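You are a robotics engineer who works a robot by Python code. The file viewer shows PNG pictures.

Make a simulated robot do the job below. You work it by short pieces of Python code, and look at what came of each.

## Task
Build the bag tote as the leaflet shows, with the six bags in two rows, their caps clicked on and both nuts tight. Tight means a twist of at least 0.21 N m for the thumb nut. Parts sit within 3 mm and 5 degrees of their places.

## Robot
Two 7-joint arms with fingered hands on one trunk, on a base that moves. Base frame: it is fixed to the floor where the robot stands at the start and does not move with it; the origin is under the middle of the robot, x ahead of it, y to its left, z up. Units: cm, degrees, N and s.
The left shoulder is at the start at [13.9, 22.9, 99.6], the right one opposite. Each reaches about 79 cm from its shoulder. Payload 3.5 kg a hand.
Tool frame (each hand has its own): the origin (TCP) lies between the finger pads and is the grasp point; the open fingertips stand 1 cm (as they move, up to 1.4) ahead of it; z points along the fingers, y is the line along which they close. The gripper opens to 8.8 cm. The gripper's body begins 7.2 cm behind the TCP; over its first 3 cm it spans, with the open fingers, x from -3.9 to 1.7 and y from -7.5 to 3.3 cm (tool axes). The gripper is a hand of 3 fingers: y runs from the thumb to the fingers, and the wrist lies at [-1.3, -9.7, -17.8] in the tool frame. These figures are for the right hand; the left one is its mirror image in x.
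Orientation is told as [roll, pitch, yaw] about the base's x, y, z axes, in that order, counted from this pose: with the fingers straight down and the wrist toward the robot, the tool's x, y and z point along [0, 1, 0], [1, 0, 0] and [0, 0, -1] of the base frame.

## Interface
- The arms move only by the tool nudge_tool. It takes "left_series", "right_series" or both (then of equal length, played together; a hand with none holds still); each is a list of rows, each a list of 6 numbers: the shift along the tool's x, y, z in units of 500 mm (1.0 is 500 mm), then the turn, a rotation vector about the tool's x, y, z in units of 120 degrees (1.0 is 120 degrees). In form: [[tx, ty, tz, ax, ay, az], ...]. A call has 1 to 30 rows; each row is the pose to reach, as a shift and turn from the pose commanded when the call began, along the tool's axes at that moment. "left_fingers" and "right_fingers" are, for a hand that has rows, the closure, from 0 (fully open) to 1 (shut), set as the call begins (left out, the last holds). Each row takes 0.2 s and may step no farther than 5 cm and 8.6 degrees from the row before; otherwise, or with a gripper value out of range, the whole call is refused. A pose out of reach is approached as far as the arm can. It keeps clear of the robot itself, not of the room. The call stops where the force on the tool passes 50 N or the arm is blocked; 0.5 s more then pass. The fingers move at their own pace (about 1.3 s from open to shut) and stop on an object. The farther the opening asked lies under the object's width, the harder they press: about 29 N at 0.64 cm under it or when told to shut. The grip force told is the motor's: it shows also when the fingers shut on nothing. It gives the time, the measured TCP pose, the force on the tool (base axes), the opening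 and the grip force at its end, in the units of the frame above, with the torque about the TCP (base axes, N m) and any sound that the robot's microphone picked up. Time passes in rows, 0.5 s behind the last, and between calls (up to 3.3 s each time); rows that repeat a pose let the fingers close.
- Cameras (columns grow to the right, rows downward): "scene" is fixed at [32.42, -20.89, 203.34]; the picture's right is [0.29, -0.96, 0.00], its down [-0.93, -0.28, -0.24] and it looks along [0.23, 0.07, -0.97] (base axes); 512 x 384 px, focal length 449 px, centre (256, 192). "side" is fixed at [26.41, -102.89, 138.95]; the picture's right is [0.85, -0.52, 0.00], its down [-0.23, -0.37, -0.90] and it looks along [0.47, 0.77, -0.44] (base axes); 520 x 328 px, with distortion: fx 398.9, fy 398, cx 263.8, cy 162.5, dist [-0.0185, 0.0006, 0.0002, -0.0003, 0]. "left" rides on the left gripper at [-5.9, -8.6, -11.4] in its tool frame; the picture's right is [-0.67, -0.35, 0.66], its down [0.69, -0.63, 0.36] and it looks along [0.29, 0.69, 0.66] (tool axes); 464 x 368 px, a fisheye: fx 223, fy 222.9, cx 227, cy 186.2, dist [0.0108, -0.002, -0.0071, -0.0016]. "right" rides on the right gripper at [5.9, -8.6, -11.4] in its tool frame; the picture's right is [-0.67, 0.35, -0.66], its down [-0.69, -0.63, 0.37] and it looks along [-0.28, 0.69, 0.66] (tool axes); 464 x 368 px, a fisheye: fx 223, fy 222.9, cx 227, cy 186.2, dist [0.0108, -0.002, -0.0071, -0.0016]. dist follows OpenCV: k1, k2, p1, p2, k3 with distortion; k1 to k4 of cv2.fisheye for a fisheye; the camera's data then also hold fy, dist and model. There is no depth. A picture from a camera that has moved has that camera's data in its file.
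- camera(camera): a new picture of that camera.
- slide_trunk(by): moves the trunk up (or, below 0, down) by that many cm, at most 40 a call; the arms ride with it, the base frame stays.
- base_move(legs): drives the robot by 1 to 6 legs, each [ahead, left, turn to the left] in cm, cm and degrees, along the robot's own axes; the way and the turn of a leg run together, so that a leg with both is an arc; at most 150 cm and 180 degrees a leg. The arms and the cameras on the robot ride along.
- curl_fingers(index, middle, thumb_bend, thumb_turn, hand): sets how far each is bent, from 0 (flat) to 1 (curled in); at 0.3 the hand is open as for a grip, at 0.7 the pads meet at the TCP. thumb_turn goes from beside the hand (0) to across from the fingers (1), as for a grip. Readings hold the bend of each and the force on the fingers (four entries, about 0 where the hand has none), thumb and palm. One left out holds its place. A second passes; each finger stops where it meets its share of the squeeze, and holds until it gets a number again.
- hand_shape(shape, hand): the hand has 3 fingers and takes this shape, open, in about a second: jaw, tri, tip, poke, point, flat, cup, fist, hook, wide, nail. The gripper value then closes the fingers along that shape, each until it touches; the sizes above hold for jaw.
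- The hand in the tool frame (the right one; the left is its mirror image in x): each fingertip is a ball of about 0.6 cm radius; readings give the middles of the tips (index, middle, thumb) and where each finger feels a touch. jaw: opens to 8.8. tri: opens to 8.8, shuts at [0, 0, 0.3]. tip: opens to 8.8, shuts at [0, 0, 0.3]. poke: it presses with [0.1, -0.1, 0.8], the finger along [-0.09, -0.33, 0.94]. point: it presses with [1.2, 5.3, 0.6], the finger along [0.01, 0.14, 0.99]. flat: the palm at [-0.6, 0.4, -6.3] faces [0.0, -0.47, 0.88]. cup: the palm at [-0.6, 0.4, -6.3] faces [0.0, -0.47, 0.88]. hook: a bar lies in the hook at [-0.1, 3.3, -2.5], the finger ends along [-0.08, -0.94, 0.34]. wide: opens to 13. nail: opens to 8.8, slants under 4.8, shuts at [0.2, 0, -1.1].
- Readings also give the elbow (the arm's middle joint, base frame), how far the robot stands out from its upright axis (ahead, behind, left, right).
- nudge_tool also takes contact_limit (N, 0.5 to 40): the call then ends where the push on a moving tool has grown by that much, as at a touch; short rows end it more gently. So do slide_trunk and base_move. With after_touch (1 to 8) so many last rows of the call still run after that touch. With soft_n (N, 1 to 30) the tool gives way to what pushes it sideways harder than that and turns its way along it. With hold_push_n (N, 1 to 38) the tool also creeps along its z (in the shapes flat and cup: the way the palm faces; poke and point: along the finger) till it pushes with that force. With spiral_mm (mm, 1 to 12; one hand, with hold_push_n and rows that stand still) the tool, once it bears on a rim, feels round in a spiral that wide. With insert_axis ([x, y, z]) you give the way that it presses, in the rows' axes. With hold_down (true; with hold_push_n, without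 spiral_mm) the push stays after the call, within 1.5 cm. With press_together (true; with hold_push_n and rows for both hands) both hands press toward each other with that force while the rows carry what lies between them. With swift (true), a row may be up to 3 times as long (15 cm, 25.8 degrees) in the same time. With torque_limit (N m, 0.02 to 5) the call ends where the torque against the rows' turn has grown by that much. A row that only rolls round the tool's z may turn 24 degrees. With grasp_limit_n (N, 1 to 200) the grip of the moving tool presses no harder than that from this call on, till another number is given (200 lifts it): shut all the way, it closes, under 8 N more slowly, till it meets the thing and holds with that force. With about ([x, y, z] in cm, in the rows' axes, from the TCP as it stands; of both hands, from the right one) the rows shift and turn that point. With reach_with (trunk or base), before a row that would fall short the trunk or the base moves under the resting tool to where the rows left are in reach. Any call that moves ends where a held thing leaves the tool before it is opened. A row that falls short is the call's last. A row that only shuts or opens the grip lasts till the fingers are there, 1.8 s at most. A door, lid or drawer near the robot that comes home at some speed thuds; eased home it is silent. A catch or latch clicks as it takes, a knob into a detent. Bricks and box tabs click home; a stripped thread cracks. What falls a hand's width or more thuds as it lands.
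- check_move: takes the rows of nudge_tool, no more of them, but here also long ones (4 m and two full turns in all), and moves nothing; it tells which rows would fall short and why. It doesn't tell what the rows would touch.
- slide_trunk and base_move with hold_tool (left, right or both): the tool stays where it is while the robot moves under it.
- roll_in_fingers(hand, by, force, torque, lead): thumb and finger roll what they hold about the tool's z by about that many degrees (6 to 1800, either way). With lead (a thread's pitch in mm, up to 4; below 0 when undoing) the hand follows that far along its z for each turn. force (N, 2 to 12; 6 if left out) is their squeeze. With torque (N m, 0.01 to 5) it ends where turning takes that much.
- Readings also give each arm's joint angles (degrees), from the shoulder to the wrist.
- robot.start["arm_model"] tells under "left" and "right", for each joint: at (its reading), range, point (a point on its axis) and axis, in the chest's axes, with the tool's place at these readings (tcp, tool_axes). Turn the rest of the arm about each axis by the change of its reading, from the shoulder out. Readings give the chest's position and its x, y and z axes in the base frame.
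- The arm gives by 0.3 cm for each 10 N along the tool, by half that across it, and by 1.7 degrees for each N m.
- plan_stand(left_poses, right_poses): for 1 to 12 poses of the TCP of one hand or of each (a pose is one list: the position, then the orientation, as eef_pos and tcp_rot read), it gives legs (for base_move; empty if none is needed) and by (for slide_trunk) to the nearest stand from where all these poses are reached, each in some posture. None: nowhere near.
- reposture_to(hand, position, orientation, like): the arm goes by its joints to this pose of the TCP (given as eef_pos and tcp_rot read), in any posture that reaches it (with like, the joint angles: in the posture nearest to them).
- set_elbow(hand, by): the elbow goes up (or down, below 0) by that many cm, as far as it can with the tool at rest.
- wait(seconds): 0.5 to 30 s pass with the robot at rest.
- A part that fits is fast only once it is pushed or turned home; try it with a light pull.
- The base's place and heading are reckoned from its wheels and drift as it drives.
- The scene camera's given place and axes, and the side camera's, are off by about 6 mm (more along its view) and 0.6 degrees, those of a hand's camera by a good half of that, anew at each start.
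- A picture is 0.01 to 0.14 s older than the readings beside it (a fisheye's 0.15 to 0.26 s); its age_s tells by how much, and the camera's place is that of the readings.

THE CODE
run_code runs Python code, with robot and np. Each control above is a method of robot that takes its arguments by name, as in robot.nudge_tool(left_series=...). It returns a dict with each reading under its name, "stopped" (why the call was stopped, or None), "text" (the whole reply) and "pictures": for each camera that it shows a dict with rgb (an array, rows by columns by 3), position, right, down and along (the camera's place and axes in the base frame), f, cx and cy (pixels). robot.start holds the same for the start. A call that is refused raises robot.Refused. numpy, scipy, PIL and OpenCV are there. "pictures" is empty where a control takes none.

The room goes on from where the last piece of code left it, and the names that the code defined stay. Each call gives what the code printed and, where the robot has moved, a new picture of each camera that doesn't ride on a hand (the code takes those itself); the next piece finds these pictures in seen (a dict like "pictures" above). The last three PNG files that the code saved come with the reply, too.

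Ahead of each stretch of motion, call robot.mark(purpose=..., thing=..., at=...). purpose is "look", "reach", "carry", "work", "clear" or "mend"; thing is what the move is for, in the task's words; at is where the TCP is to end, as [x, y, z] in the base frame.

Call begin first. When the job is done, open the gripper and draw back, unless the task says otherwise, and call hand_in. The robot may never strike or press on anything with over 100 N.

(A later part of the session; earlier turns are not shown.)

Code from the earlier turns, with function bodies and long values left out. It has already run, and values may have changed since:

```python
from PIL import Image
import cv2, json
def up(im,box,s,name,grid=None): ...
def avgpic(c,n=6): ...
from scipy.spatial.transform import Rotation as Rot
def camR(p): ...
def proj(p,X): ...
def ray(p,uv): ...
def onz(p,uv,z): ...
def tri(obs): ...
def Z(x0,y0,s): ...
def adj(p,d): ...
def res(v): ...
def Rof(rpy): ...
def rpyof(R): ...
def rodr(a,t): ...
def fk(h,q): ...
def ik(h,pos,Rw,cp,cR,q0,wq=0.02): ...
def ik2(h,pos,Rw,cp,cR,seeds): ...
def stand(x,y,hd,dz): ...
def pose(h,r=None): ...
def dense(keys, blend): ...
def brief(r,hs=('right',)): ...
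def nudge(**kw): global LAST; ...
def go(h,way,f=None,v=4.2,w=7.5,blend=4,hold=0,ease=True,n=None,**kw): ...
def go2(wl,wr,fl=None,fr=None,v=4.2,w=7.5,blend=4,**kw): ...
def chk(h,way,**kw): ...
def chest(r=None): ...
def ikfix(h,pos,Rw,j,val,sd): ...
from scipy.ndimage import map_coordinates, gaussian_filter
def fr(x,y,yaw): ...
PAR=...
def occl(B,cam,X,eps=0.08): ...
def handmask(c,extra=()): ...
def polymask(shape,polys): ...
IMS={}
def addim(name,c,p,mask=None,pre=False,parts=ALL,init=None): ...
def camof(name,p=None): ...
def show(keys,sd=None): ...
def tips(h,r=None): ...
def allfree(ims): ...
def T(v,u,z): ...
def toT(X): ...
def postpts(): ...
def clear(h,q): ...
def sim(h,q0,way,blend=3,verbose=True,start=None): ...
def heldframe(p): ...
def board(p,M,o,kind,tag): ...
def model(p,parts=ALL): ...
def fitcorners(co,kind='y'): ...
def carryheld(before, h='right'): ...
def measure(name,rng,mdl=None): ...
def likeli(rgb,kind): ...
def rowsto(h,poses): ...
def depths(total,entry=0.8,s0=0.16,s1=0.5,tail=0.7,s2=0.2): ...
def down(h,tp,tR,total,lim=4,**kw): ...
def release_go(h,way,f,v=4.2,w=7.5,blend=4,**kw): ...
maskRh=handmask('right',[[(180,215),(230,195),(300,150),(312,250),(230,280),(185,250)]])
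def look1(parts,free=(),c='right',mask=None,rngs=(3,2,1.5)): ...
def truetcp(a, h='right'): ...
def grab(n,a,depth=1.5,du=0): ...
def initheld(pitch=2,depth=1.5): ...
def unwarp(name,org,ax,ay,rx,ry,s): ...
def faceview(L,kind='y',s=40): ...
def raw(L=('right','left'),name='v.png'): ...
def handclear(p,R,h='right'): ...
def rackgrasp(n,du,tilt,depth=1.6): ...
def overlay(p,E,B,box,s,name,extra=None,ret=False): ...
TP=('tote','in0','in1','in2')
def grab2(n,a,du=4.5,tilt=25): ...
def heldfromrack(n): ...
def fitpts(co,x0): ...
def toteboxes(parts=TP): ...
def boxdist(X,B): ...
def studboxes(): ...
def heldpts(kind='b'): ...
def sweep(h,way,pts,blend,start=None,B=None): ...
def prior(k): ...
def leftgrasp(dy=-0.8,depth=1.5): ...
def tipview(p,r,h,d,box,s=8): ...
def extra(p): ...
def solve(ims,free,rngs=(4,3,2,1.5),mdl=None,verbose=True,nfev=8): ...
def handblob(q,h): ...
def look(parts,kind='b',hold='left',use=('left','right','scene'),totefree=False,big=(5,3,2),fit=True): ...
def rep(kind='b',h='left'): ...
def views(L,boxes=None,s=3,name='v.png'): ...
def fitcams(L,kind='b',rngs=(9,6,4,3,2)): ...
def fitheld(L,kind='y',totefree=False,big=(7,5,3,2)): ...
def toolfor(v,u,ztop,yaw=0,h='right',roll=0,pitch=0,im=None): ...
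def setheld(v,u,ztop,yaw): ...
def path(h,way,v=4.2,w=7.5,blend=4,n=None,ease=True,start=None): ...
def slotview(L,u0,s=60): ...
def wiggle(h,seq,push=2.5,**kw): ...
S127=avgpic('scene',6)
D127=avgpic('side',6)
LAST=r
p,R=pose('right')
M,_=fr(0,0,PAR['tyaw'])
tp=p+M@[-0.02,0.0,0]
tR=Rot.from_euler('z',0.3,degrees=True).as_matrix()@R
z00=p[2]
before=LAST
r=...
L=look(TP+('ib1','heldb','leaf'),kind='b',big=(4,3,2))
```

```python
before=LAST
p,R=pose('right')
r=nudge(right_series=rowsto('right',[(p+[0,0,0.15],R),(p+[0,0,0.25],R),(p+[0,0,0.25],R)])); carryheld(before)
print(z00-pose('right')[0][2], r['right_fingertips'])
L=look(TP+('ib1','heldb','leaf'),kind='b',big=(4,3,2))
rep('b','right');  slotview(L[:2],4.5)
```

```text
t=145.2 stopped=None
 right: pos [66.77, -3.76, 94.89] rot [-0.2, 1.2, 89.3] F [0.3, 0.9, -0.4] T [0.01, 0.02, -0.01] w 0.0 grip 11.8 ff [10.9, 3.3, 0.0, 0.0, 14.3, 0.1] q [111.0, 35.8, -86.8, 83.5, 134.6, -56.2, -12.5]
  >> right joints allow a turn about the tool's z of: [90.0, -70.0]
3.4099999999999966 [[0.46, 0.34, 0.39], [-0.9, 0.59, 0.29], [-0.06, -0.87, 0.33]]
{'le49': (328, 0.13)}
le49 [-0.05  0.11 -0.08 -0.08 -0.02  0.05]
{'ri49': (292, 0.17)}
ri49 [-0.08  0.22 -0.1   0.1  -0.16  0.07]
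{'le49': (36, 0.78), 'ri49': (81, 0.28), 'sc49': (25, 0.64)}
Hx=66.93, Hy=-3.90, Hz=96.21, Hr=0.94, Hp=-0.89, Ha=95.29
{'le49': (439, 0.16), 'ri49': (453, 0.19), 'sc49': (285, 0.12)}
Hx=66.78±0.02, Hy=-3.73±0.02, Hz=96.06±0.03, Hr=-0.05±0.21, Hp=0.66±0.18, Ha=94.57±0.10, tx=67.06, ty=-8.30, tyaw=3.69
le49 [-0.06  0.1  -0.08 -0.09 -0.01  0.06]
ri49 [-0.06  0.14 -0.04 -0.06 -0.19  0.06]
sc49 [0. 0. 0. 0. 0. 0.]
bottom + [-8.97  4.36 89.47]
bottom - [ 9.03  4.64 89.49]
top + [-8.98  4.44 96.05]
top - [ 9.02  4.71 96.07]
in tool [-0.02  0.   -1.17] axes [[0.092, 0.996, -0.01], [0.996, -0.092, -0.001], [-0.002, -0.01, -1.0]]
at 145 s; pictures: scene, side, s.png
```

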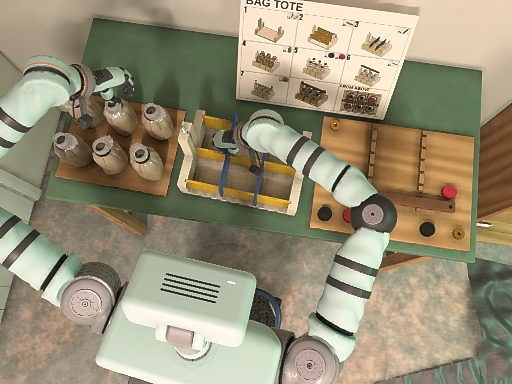

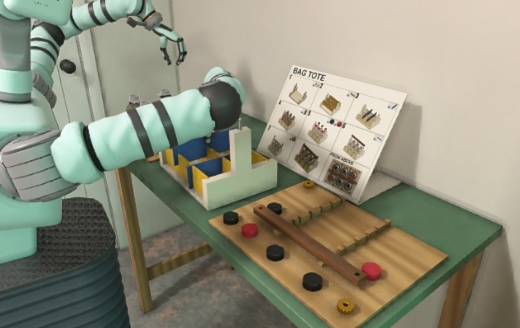

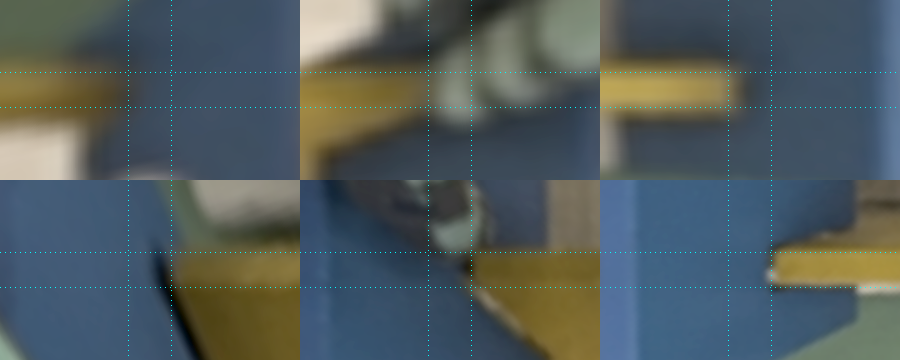

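```python
before=LAST
p,R=pose('right'); tR=Rot.from_euler('z',-1.1,degrees=True).as_matrix()@R; tp=p+M@[0.03,-0.05,0]
r=nudge(right_series=rowsto('right',[(tp+[0,0,0.05],tR),(tp+[0,0,0.05],tR)]+[(tp-[0,0,d],tR) for d in (0.1,0.2,0.3,0.45,0.6,0.8,1.0)]),contact_limit=2.5); carryheld(before)
print(z00-pose('right')[0][2], r['right_fingertips'])
L=look(TP+('ib1','heldb','leaf'),kind='b',big=(4,3,2))
rep('b','right');  slotview(L[:2],4.5)
```

```text
t=147.1 stopped=stopped in row 7 (right hand): the force on the tool changed by as much as was asked; the commanded pose now lies on the row's line, as far along as the tool got
 right: pos [66.68, -3.74, 94.71] rot [-0.4, 1.1, 88.0] F [-0.2, 0.3, 1.4] T [-0.01, 0.01, -0.01] w 0.0 grip 11.8 ff [10.8, 3.3, 0.1, 0.1, 14.6, 0.0] q [111.2, 36.1, -87.4, 84.4, 133.1, -54.8, -10.8]
  >> right joints allow a turn about the tool's z of: [90.0, -70.0] | stopped in row 7 (right hand): the force on the tool changed by as much as was asked; the commanded pose now lies on the row's line, as far along as the tool got
3.5900000000000034 [[0.46, 0.34, 0.39], [-0.9, 0.59, 0.29], [-0.06, -0.87, 0.33]]
{'le50': (325, 0.12)}
le50 [-0.07  0.13 -0.08 -0.1  -0.01  0.05]
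{'ri50': (297, 0.17)}
ri50 [ 0.02  0.22 -0.13 -0.   -0.13  0.08]
{'le50': (41, 0.52), 'ri50': (81, 0.17), 'sc50': (22, 0.37)}
Hx=66.95, Hy=-3.97, Hz=96.02, Hr=0.68, Hp=-0.28, Ha=94.81
{'le50': (431, 0.16), 'ri50': (458, 0.19), 'sc50': (285, 0.11)}
Hx=66.94±0.02, Hy=-3.88±0.02, Hz=95.99±0.03, Hr=0.49±0.20, Hp=0.69±0.16, Ha=94.70±0.11, tx=67.06, ty=-8.30, tyaw=3.69
le50 [-0.07  0.13 -0.07 -0.09 -0.01  0.07]
ri50 [ 0.04  0.15 -0.07 -0.13 -0.17  0.07]
sc50 [0. 0. 0. 0. 0. 0.]
bottom + [-8.88  4.19 89.49]
bottom - [ 9.11  4.5  89.33]
top + [-8.83  4.27 96.07]
top - [ 9.17  4.58 95.91]
in tool [-0.28 -0.15 -1.28] axes [[0.117, 0.993, -0.008], [0.993, -0.117, -0.013], [-0.014, -0.006, -1.0]]
at 147 s; pictures: scene, side, s.png
```

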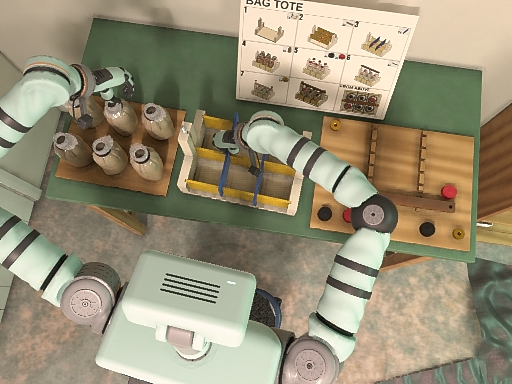

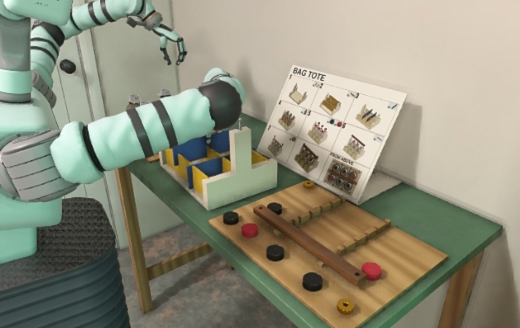

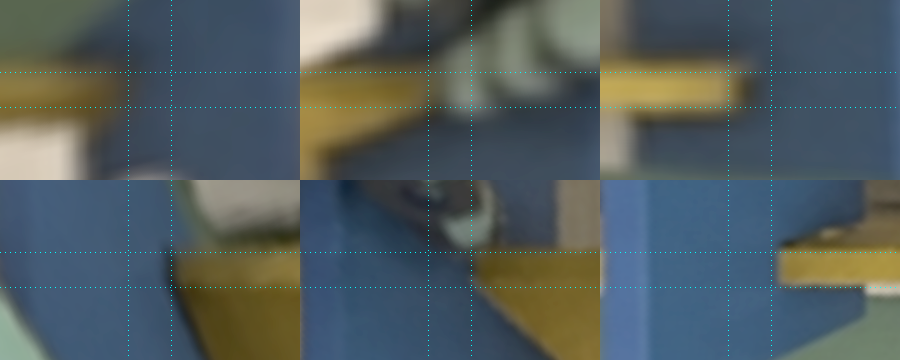

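```python
before=LAST
r=wiggle('right',[(0,0.07,-0.3,0),(0,0.14,-0.6,0),(0,0.2,-0.9,0),(0,0.26,-1.2,0),(0,0.26,-1.2,0),(0,0.24,-1.2,0),(0,0.2,-1.2,0)],push=1.5); carryheld(before)
print(z00-pose('right')[0][2], r['right_fingertips'])
L=look(TP+('ib1','heldb','leaf'),kind='b',big=(4,3,2))
rep('b','right');  slotview(L[:2],4.5)
```

```text
t=148.8 stopped=None
 right: pos [66.62, -3.63, 94.44] rot [-0.3, 1.3, 87.0] F [-0.6, 0.3, 0.2] T [0.01, -0.01, -0.02] w 0.0 grip 12.3 ff [11.0, 3.8, 0.1, 0.0, 14.9, 0.0] q [111.5, 35.8, -88.0, 84.7, 132.2, -53.9, -9.3]
  >> right joints allow a turn about the tool's z of: [90.0, -70.0]
3.8599999999999994 [[0.43, 0.37, 0.39], [-0.9, 0.59, 0.29], [0.05, -0.97, 0.27]]
{'le51': (330, 0.14)}
le51 [-0.05  0.07 -0.09 -0.1  -0.03  0.07]
{'ri51': (307, 0.22)}
ri51 [ 0.09  0.19 -0.02  0.07 -0.02 -0.02]
{'le51': (32, 0.39), 'ri51': (80, 0.21), 'sc51': (24, 0.88)}
Hx=66.80, Hy=-3.67, Hz=95.74, Hr=0.56, Hp=0.22, Ha=93.73
{'le51': (433, 0.15), 'ri51': (460, 0.19), 'sc51': (284, 0.11)}
Hx=66.81±0.02, Hy=-3.70±0.02, Hz=95.78±0.03, Hr=0.41±0.21, Hp=1.01±0.17, Ha=93.77±0.12, tx=67.06, ty=-8.30, tyaw=3.69
le51 [-0.05  0.07 -0.08 -0.1  -0.02  0.07]
ri51 [ 0.08  0.2  -0.05  0.08  0.   -0.03]
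sc51 [0. 0. 0. 0. 0. 0.]
bottom + [-8.99  4.48 89.26]
bottom - [ 9.01  4.51 89.13]
top + [-8.95  4.6  95.84]
top - [ 9.05  4.62 95.71]
in tool [-0.2  -0.09 -1.33] axes [[0.118, 0.993, -0.005], [0.993, -0.118, -0.01], [-0.01, -0.004, -1.0]]
at 149 s; pictures: scene, side, s.png
```

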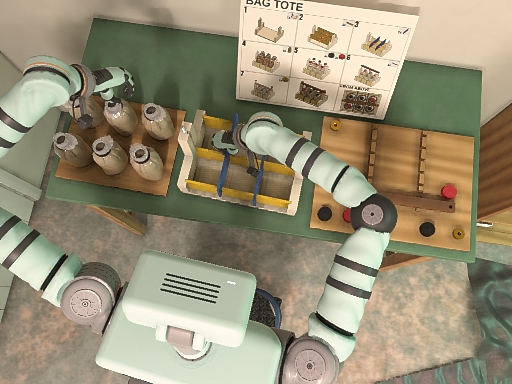

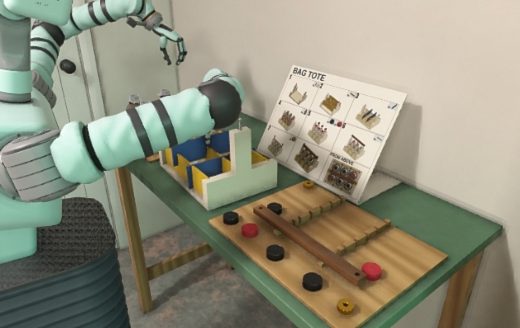

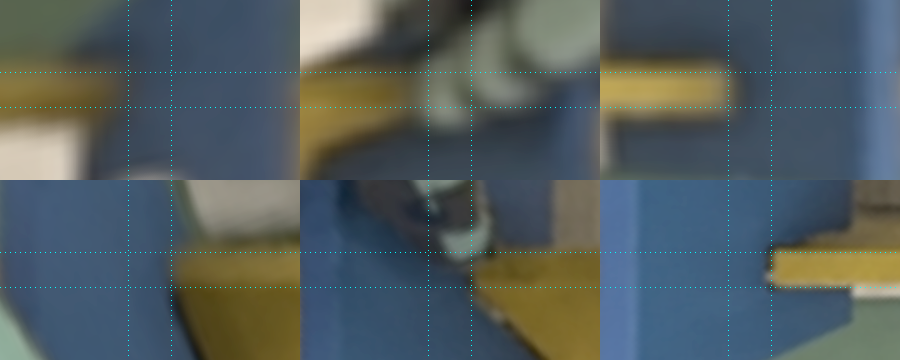

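```python
before=LAST
p,R=pose('right'); tp=p+M@[0,-0.05,0]
r=nudge(right_series=rowsto('right',[(tp-[0,0,d],R) for d in (0.15,0.35,0.55,0.7,0.75)]),contact_limit=3); carryheld(before)
print(z00-pose('right')[0][2], r['right_fingertips'],tips('right'))
L=look(TP+('ib1','heldb','leaf'),kind='b',big=(4,3,2))
rep('b','right');  slotview(L[:2],4.5)
```

```text
t=150.3 stopped=stopped in row 5 (right hand): the force on the tool changed by as much as was asked; the commanded pose now lies on the row's line, as far along as the tool got
 right: pos [66.74, -3.64, 93.93] rot [-0.3, 1.3, 87.0] F [0.7, -0.1, 0.0] T [-0.01, 0.02, 0.0] w 0.0 grip 11.6 ff [11.0, 3.8, 0.0, 0.0, 14.8, 0.0] q [111.0, 35.8, -88.0, 84.7, 131.7, -53.6, -9.5]
  >> right joints allow a turn about the tool's z of: [90.0, -70.0] | stopped in row 5 (right hand): the force on the tool changed by as much as was asked; the commanded pose now lies on the row's line, as far along as the tool got
4.36999999999999 [[0.43, 0.37, 0.39], [-0.9, 0.59, 0.29], [0.04, -0.81, 0.27]] [[66.33 -3.26 93.53]
 [67.67 -3.1  93.63]
 [66.66 -4.45 93.68]]
{'le52': (337, 0.12)}
le52 [-0.09  0.11 -0.02 -0.11  0.01  0.05]
{'ri52': (304, 0.19)}
ri52 [-0.09  0.2  -0.02  0.04  0.07 -0.03]
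{'le52': (27, 0.33), 'ri52': (77, 0.14), 'sc52': (24, 0.7)}
Hx=66.84, Hy=-3.77, Hz=95.21, Hr=0.74, Hp=-0.39, Ha=93.87
{'le52': (435, 0.14), 'ri52': (456, 0.2), 'sc52': (284, 0.11)}
Hx=66.86±0.02, Hy=-3.78±0.02, Hz=95.25±0.03, Hr=0.69±0.20, Hp=0.58±0.17, Ha=93.91±0.12, tx=67.06, ty=-8.30, tyaw=3.69
le52 [-0.09  0.11 -0.02 -0.11  0.01  0.06]
ri52 [-0.09  0.19 -0.03  0.01  0.05 -0.03]
sc52 [0. 0. 0. 0. 0. 0.]
bottom + [-8.98  4.42 88.78]
bottom - [ 9.01  4.49 88.56]
top + [-8.9   4.49 95.36]
top - [ 9.09  4.55 95.14]
in tool [-0.14 -0.17 -1.32] axes [[0.12, 0.993, -0.013], [0.993, -0.12, -0.015], [-0.016, -0.011, -1.0]]
at 150 s; pictures: scene, side, s.png
```

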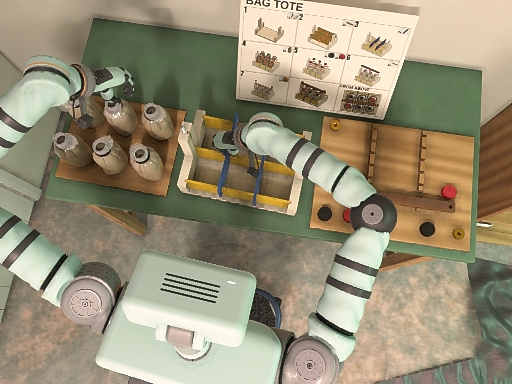

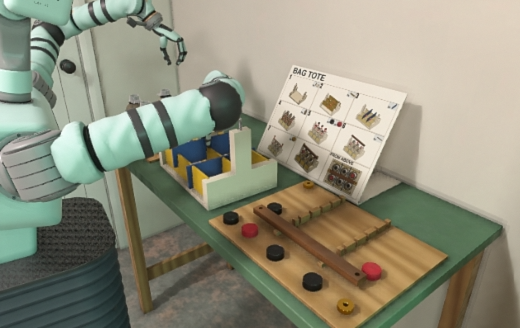

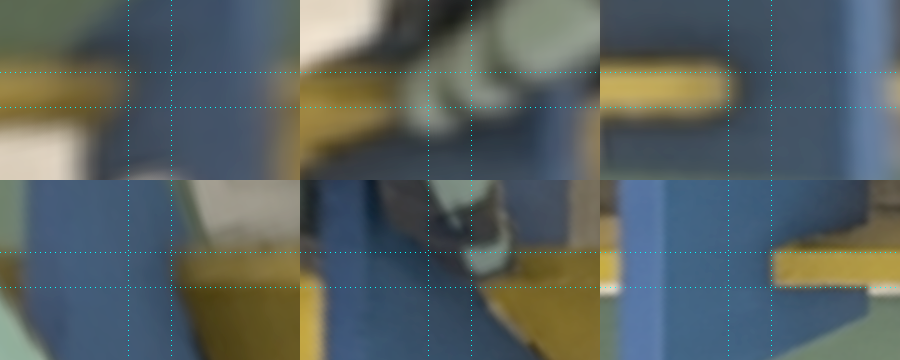

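```python
robot.mark(purpose='clear',thing='second blue divider',at=list(pose('right')[0]+[0,0,0.2]))
p,R=pose('right')
r=nudge(right_series=rowsto('right',[(p+[0,0,0.1],R),(p+[0,0,0.2],R),(p+[0,0,0.2],R),(p+[0,0,0.2],R)]),right_fingers=0.85)
raw()
```

```text
t=151.5 stopped=None
 right: pos [66.68, -3.7, 94.17] rot [-0.3, 1.3, 87.0] F [0.3, 0.0, 0.6] T [-0.01, 0.02, 0.01] w 1.26 grip 0.0 ff [0.0, 0.1, 0.0, 0.0, 0.0, 0.0] q [111.1, 35.8, -88.0, 84.8, 131.7, -53.7, -9.3]
  >> right joints allow a turn about the tool's z of: [90.0, -70.0]
at 152 s; pictures: scene, side, v.png
```

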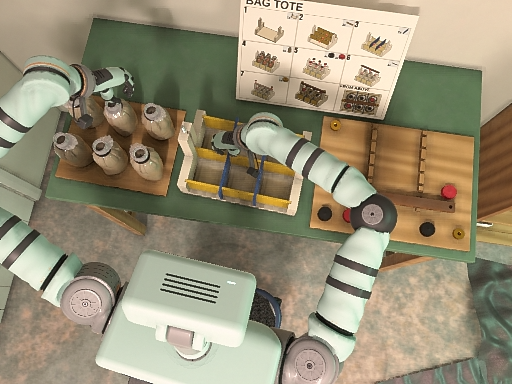

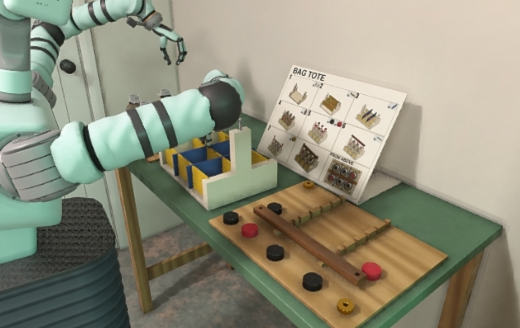

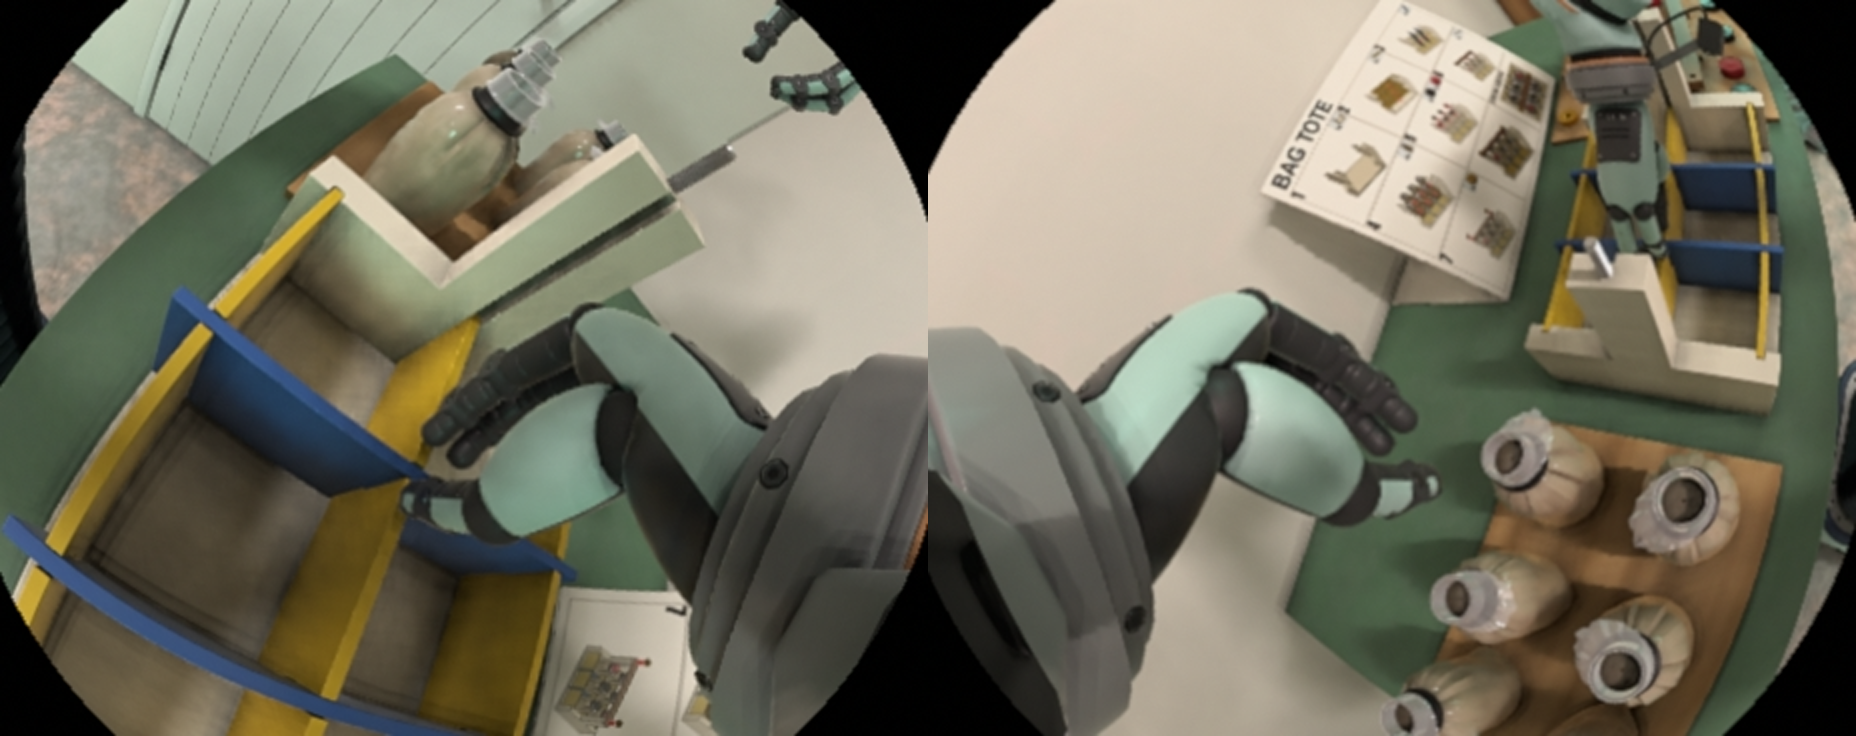

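```python
TB=TP+('ib0','ib1')
aL=look1(TB+('leaf',),c='left',mask=IMS[L[0]]['mask'])
aR=look1(TB+('leaf',),c='right',mask=maskRh)
sd=solve([aL,aR],allfree([aL,aR])+['j0z','j1z','j0u','j1u'],rngs=(2,1.5)); show(['j0z','j1z','j0u','j1u'],sd)
up(IMS[aL]['p']['rgb'],(215,190,445,368),6,'a.png',10)
up(IMS[aR]['p']['rgb'],(140,10,330,140),7,'b.png',10)
up(S127['rgb'],(45,85,195,205),8,'c.png',10)
```

```text
{'l53': (419, 0.15)}
l53 [-0.06  0.11 -0.09 -0.08 -0.03  0.06]
{'r54': (425, 0.21)}
r54 [-0.03  0.21  0.01 -0.1  -0.01 -0.01]
{'l53': (445, 0.15), 'r54': (451, 0.23)}
j0z=0.04±0.03, j1z=0.05±0.07, j0u=-0.03±0.02, j1u=0.01±0.02
at 152 s; pictures: a.png, b.png, c.png
```

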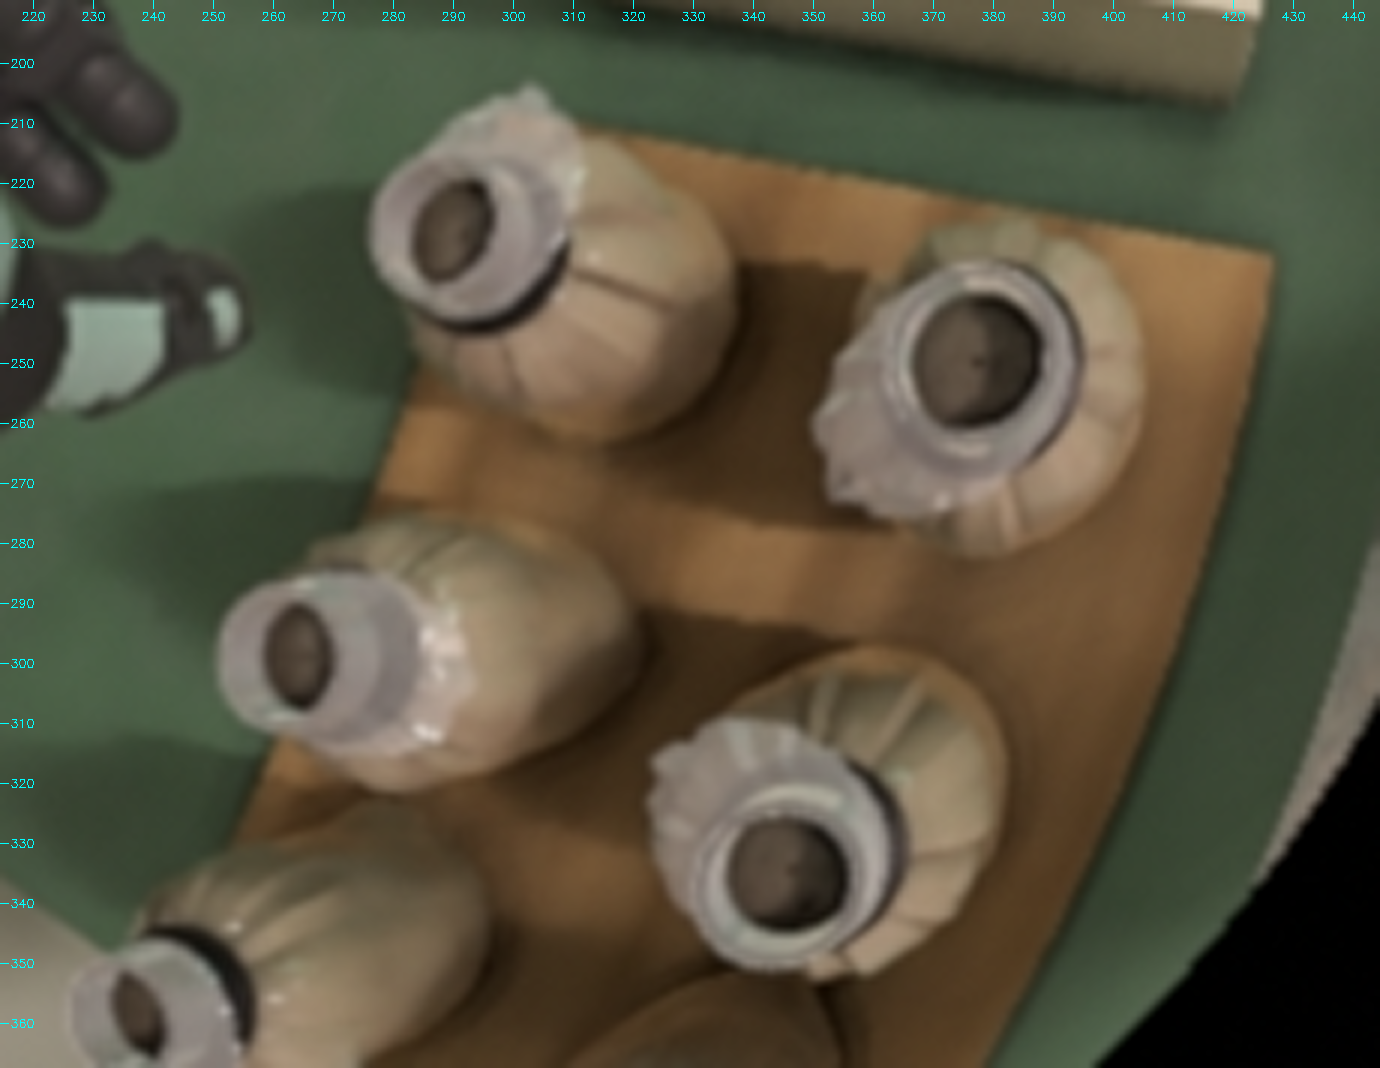

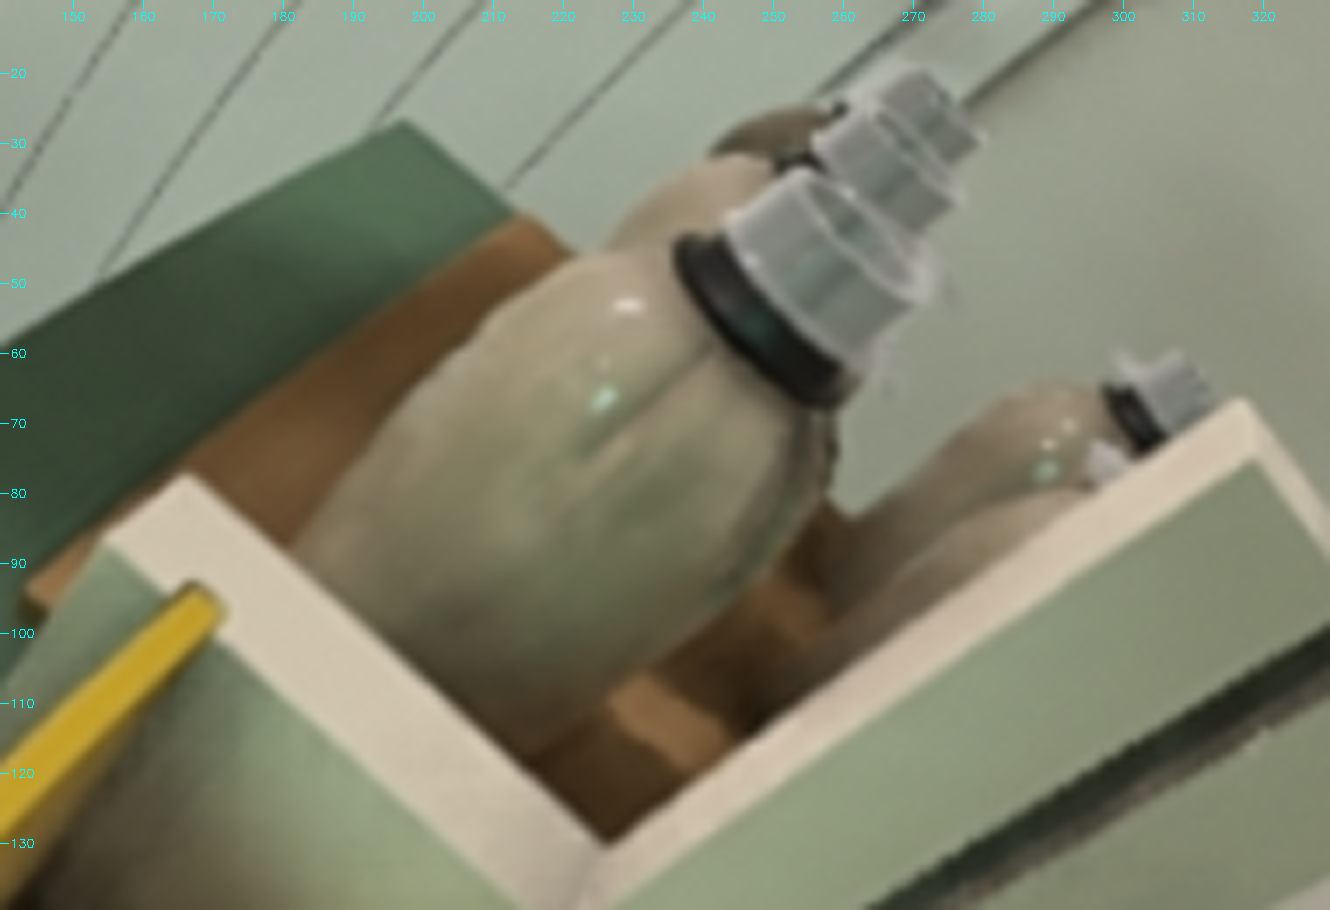

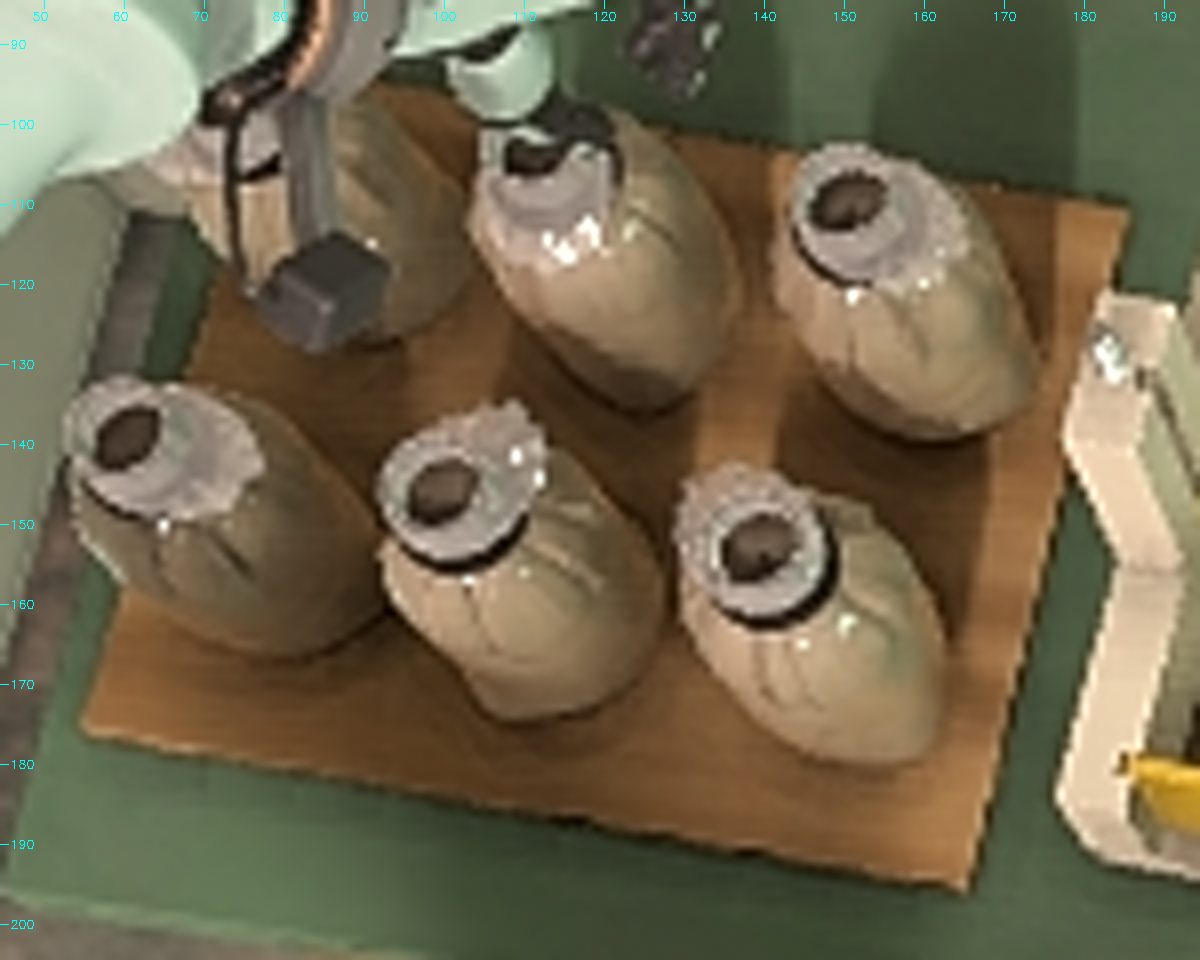

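```python
def cal(c,p): return adj(p,np.array([PAR[f'{c}{i}'] for i in range(6)]))
qS=cal('scene',S127); qD=cal('side',D127); qL=camof(aL); qR=camof(aR)
zl_=Z(215,190,6); zs=Z(45,85,8); zr=Z(140,10,7)
obs={'A':[(qL,zl_(436,228)),(qS,zs(842,190))],
'B':[(qL,zl_(975,358)),(qS,zs(748,541)),(qR,zr(862,232))],
'C':[(qL,zl_(277,658)),(qS,zs(525,135))],
'D':[(qL,zl_(778,882)),(qS,zs(430,479))]}
BAG={}
for k,o in obs.items():
    X,res=tri([(q,np.array(uv)) for q,uv in o]); BAG[k]=X; print(k,X,res)
zt=BAG['B'][2]
BAG['E']=onz(qL,zl_(120,1010),zt); BAG['F']=onz(qS,zs(112,426),zt); print(BAG)
def circ(c,r,z=None,n=36):
    t=np.linspace(0,2*np.pi,n,endpoint=False); return np.c_[c[0]+r*np.cos(t),c[1]+r*np.sin(t),np.full(n,c[2] if z is None else z)]
def dots(q,pts,box,s,name=None,gamma=1):
    x0,y0,x1,y1=box
    c=cv2.resize(np.ascontiguousarray(q['rgb'][y0:y1,x0:x1]),None,fx=s,fy=s,interpolation=cv2.INTER_CUBIC)
    if gamma!=1: c=np.clip((c/255.)**gamma*255,0,255).astype(np.uint8)
    cols=[(255,0,0),(0,255,255),(0,255,0),(255,0,255),(255,255,0)]
    for i,P in enumerate(pts):
        for u,v in proj(q,P):
            if abs(u)<1e4 and abs(v)<1e4: cv2.circle(c,(int((u-x0+.5)*s),int((v-y0+.5)*s)),1,cols[i%5],-1)
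    if name: Image.fromarray(c).save(name)
    return c
def bagpts(keys=None):
    B=[BAG[k] for k in (keys or BAG)]
    return [np.vstack([circ(b,1.5) for b in B]),np.vstack([circ(b,1.85,b[2]-2.2) for b in B]),np.vstack([circ(b,3.6,85.7) for b in B]),np.vstack([circ(b,3.6,93) for b in B])]
dots(qL,bagpts(),(215,190,445,368),6,'a.png'); dots(qR,bagpts('BD'),(140,10,330,140),7,'b.png'); _=dots(qD,bagpts(),(110,80,200,170),10,'c.png')
```

```text
A [71.07 17.44 99.1 ] [[-0.2, 0.0], [0.0, 0.1]]
B [59.29 16.3  99.34] [[-0.4, 0.1], [0.1, 0.1], [0.1, -0.2]]
C [69.89 27.28 99.69] [[-0.5, 0.2], [0.2, 0.2]]
D [ 58.28  25.79 100.51] [[0.0, 0.1], [0.0, -0.1]]
{'A': array([71.07, 17.44, 99.1 ]), 'B': array([59.29, 16.3 , 99.34]), 'C': array([69.89, 27.28, 99.69]), 'D': array([ 58.28,  25.79, 100.51]), 'E': array([69.13, 37.01, 99.34]), 'F': array([57.52, 36.31, 99.34])}
at 152 s; pictures: a.png, b.png, c.png
```

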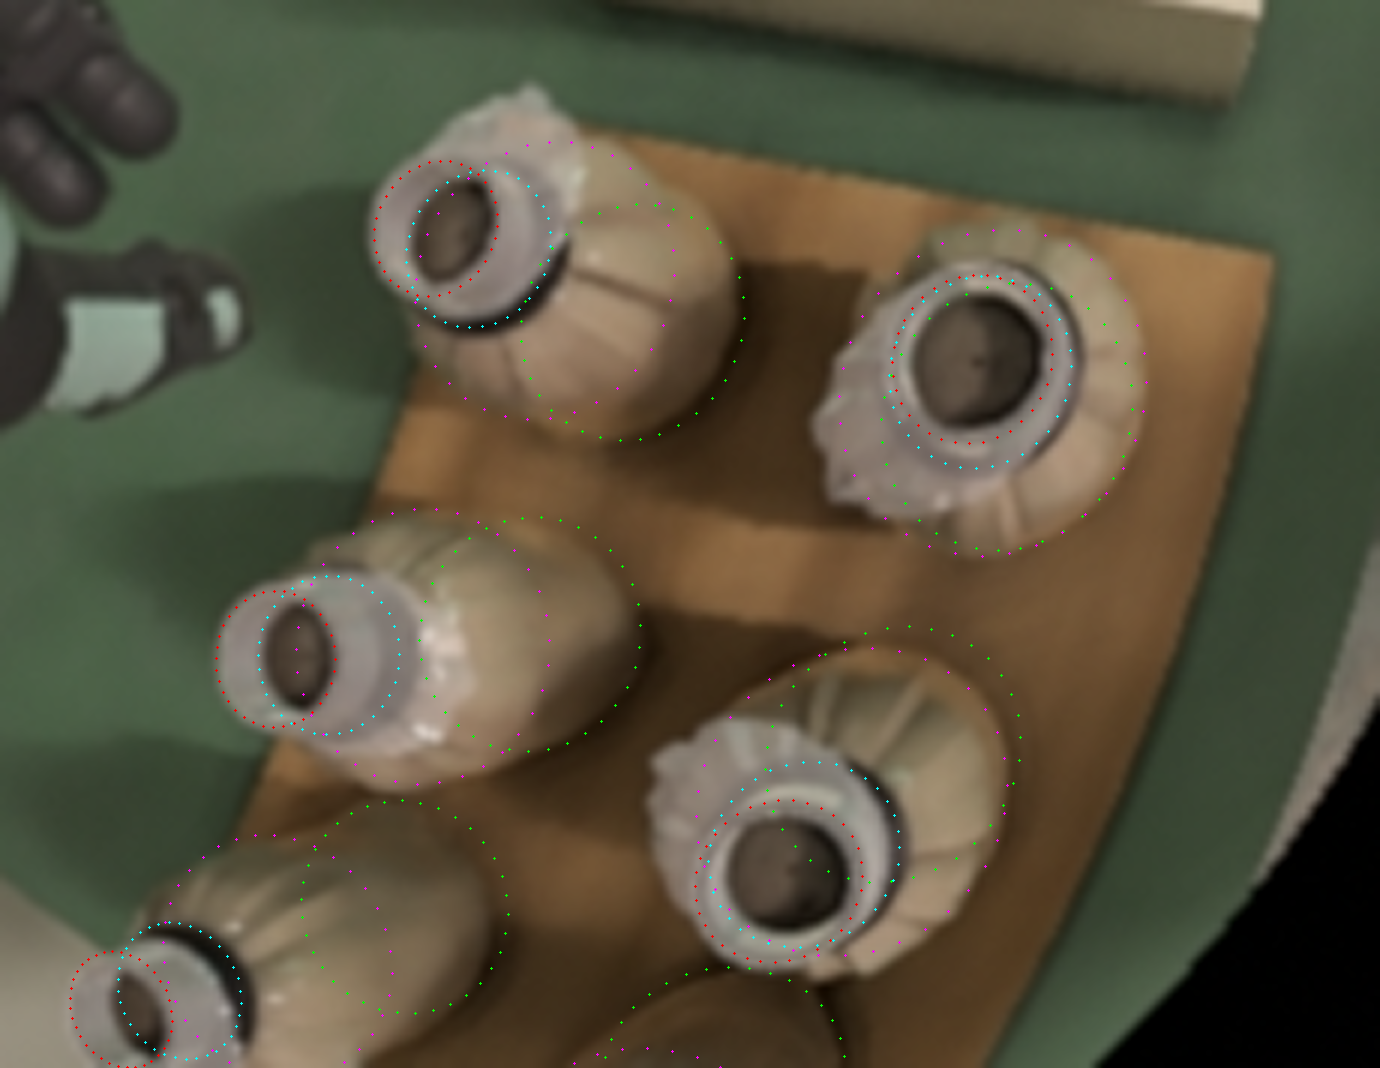

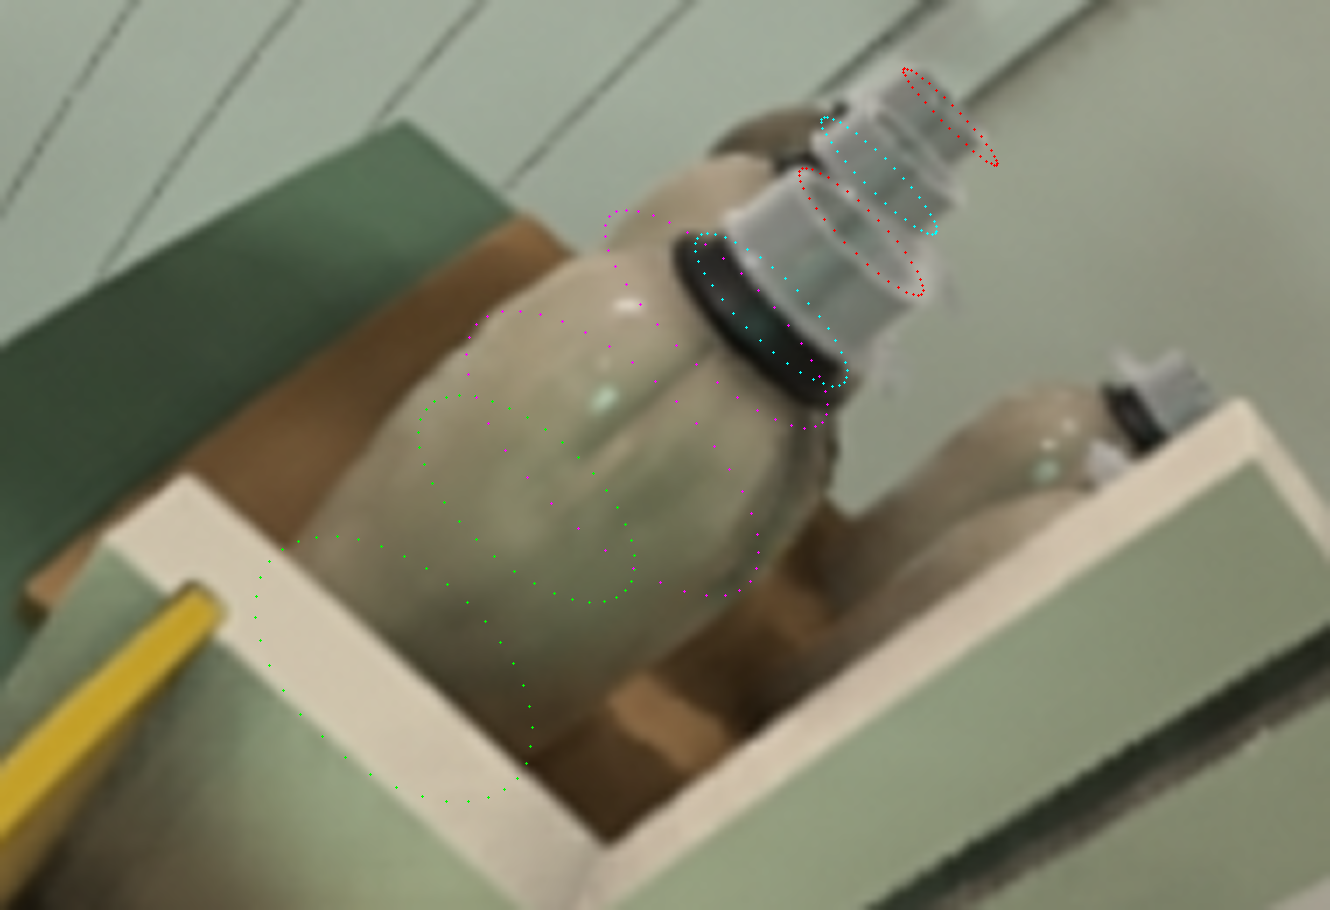

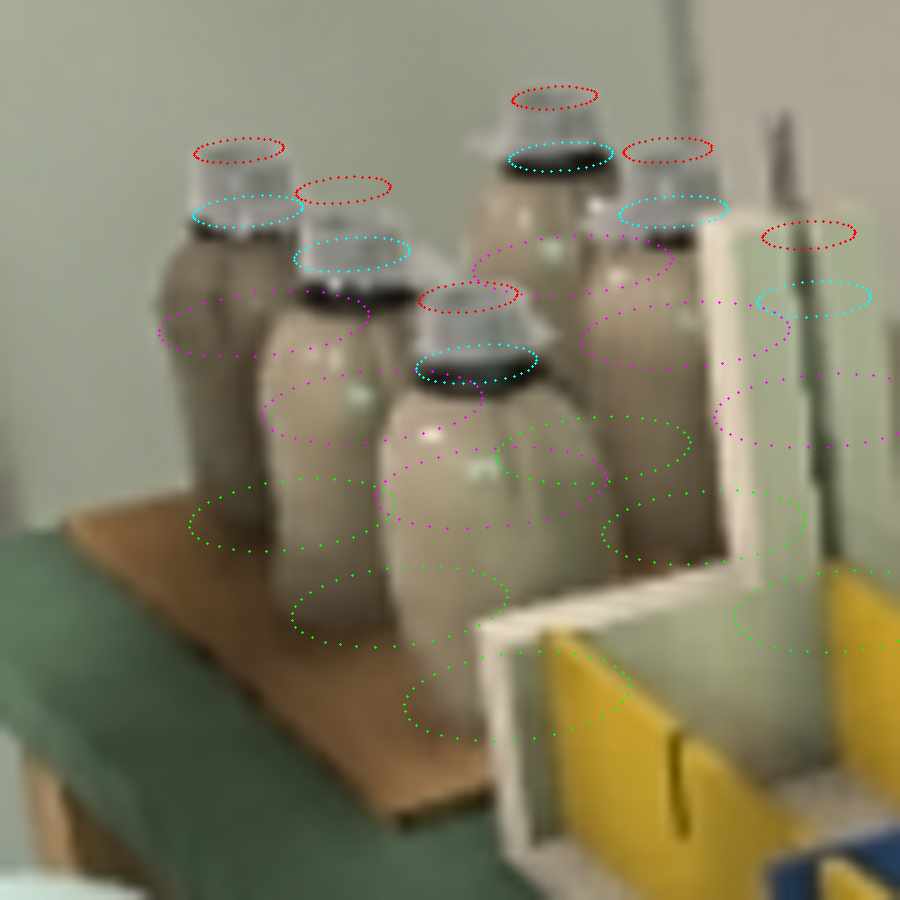

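```python
from scipy.optimize import least_squares
from scipy.ndimage import map_coordinates
def rays(q,uv): return np.array([ray(q,x) for x in uv])
def mouthpts(q,c,ri=1.35,h=2.0,n=40,mask=None):
    # outline of the dark mouth round the predicted place
    g=gaussian_filter(q['rgb'].astype(float).mean(2),0.5)
    c0=proj(q,np.array(c)-[0,0,h/2])[0]; rp=np.abs(proj(q,circ(c,ri))-proj(q,c)[0]).max()
    yy,xx=np.mgrid[:g.shape[0],:g.shape[1]]; near=np.hypot(xx-c0[0],yy-c0[1])<rp*0.75
    w=near*np.clip(np.percentile(g[near],55)-g,0,None)
    if w.sum()>0: c0=np.array([(w*xx).sum(),(w*yy).sum()])/w.sum()
    out=[]
    for t in np.linspace(0,2*np.pi,n,endpoint=False):
        s=np.arange(0,rp*1.5,0.1); P=c0+s[:,None]*[np.cos(t),np.sin(t)]
        v=map_coordinates(g,[P[:,1],P[:,0]],order=1); d=np.gradient(gaussian_filter(v,2))
        ok=np.where(d>0.5*d.max())[0]
        if d.max()<0.8 or len(ok)==0: continue
        i=ok[0]
        while i+1<len(d) and d[i+1]>=d[i]: i+=1
        if mask is not None and mask[int(np.clip(round(P[i,1]),0,g.shape[0]-1)),int(np.clip(round(P[i,0]),0,g.shape[1]-1))]: continue
        out.append(P[i])
    return np.array(out)
def mres(q,D,c,ri,h):
    o=q['position']; rr=[]
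    for z in (c[2],c[2]-h):
        X=o+D*((z-o[2])/D[:,2])[:,None]; rr.append(np.hypot(X[:,0]-c[0],X[:,1]-c[1]))
    return (np.maximum(*rr)-ri)*q['f']/np.linalg.norm(o-c)
for k in BAG: BAG[k][2]=99.35
BAG['D']=onz(qL,zl_(778,882),99.35)
items=[(k,qL) for k in 'ABCD']+[(k,qS) for k in 'ABDF']
pts=[mouthpts(q,BAG[k]) for k,q in items]; Ds=[rays(q,P) for (k,q),P in zip(items,pts)]
ks='ABCDF'
def f(x): 
    return np.concatenate([mres(q,D,np.r_[x[3+2*ks.index(k):5+2*ks.index(k)],x[2]],x[0],x[1]) for (k,q),D in zip(items,Ds)]+[[(x[2]-99.35)*10]])
s=least_squares(f,np.r_[1.35,2.0,99.35,np.concatenate([BAG[k][:2] for k in ks])],loss='soft_l1',f_scale=0.3); print(s.x, np.sqrt(np.mean(s.fun**2)))
for (k,q),D in zip(items,Ds):
    s1=least_squares(lambda x:mres(q,D,np.r_[x,s.x[2]],*s.x[:2]),BAG[k][:2],loss='soft_l1',f_scale=0.3); print(k,'L' if q is qL else 'S',s1.x,len(D),round(float(np.sqrt(np.mean(s1.fun**2))),2))
im=dots(qL,[],(215,190,445,368),6)
for (k,q),P in zip(items,pts):
    if q is qL:
        for u,v in P: cv2.circle(im,(int((u-215+.5)*6),int((v-190+.5)*6)),2,(0,255,0),-1)
Image.fromarray(im).save('a.png')
```

```text
[ 1.32  1.28 99.36 70.87 17.33 59.31 16.23 69.91 27.27 58.35 26.17 57.41 36.06] 0.540402098229737
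A L [70.87 17.33] 40 0.24
B L [59.31 16.22] 40 0.3
C L [69.91 27.27] 40 0.19
D L [58.35 26.18] 40 1.04
A S [70.86 17.31] 40 0.27
B S [59.34 16.23] 40 0.91
D S [58.39 26.11] 40 0.22
F S [57.41 36.06] 40 0.17
at 152 s; pictures: a.png
```

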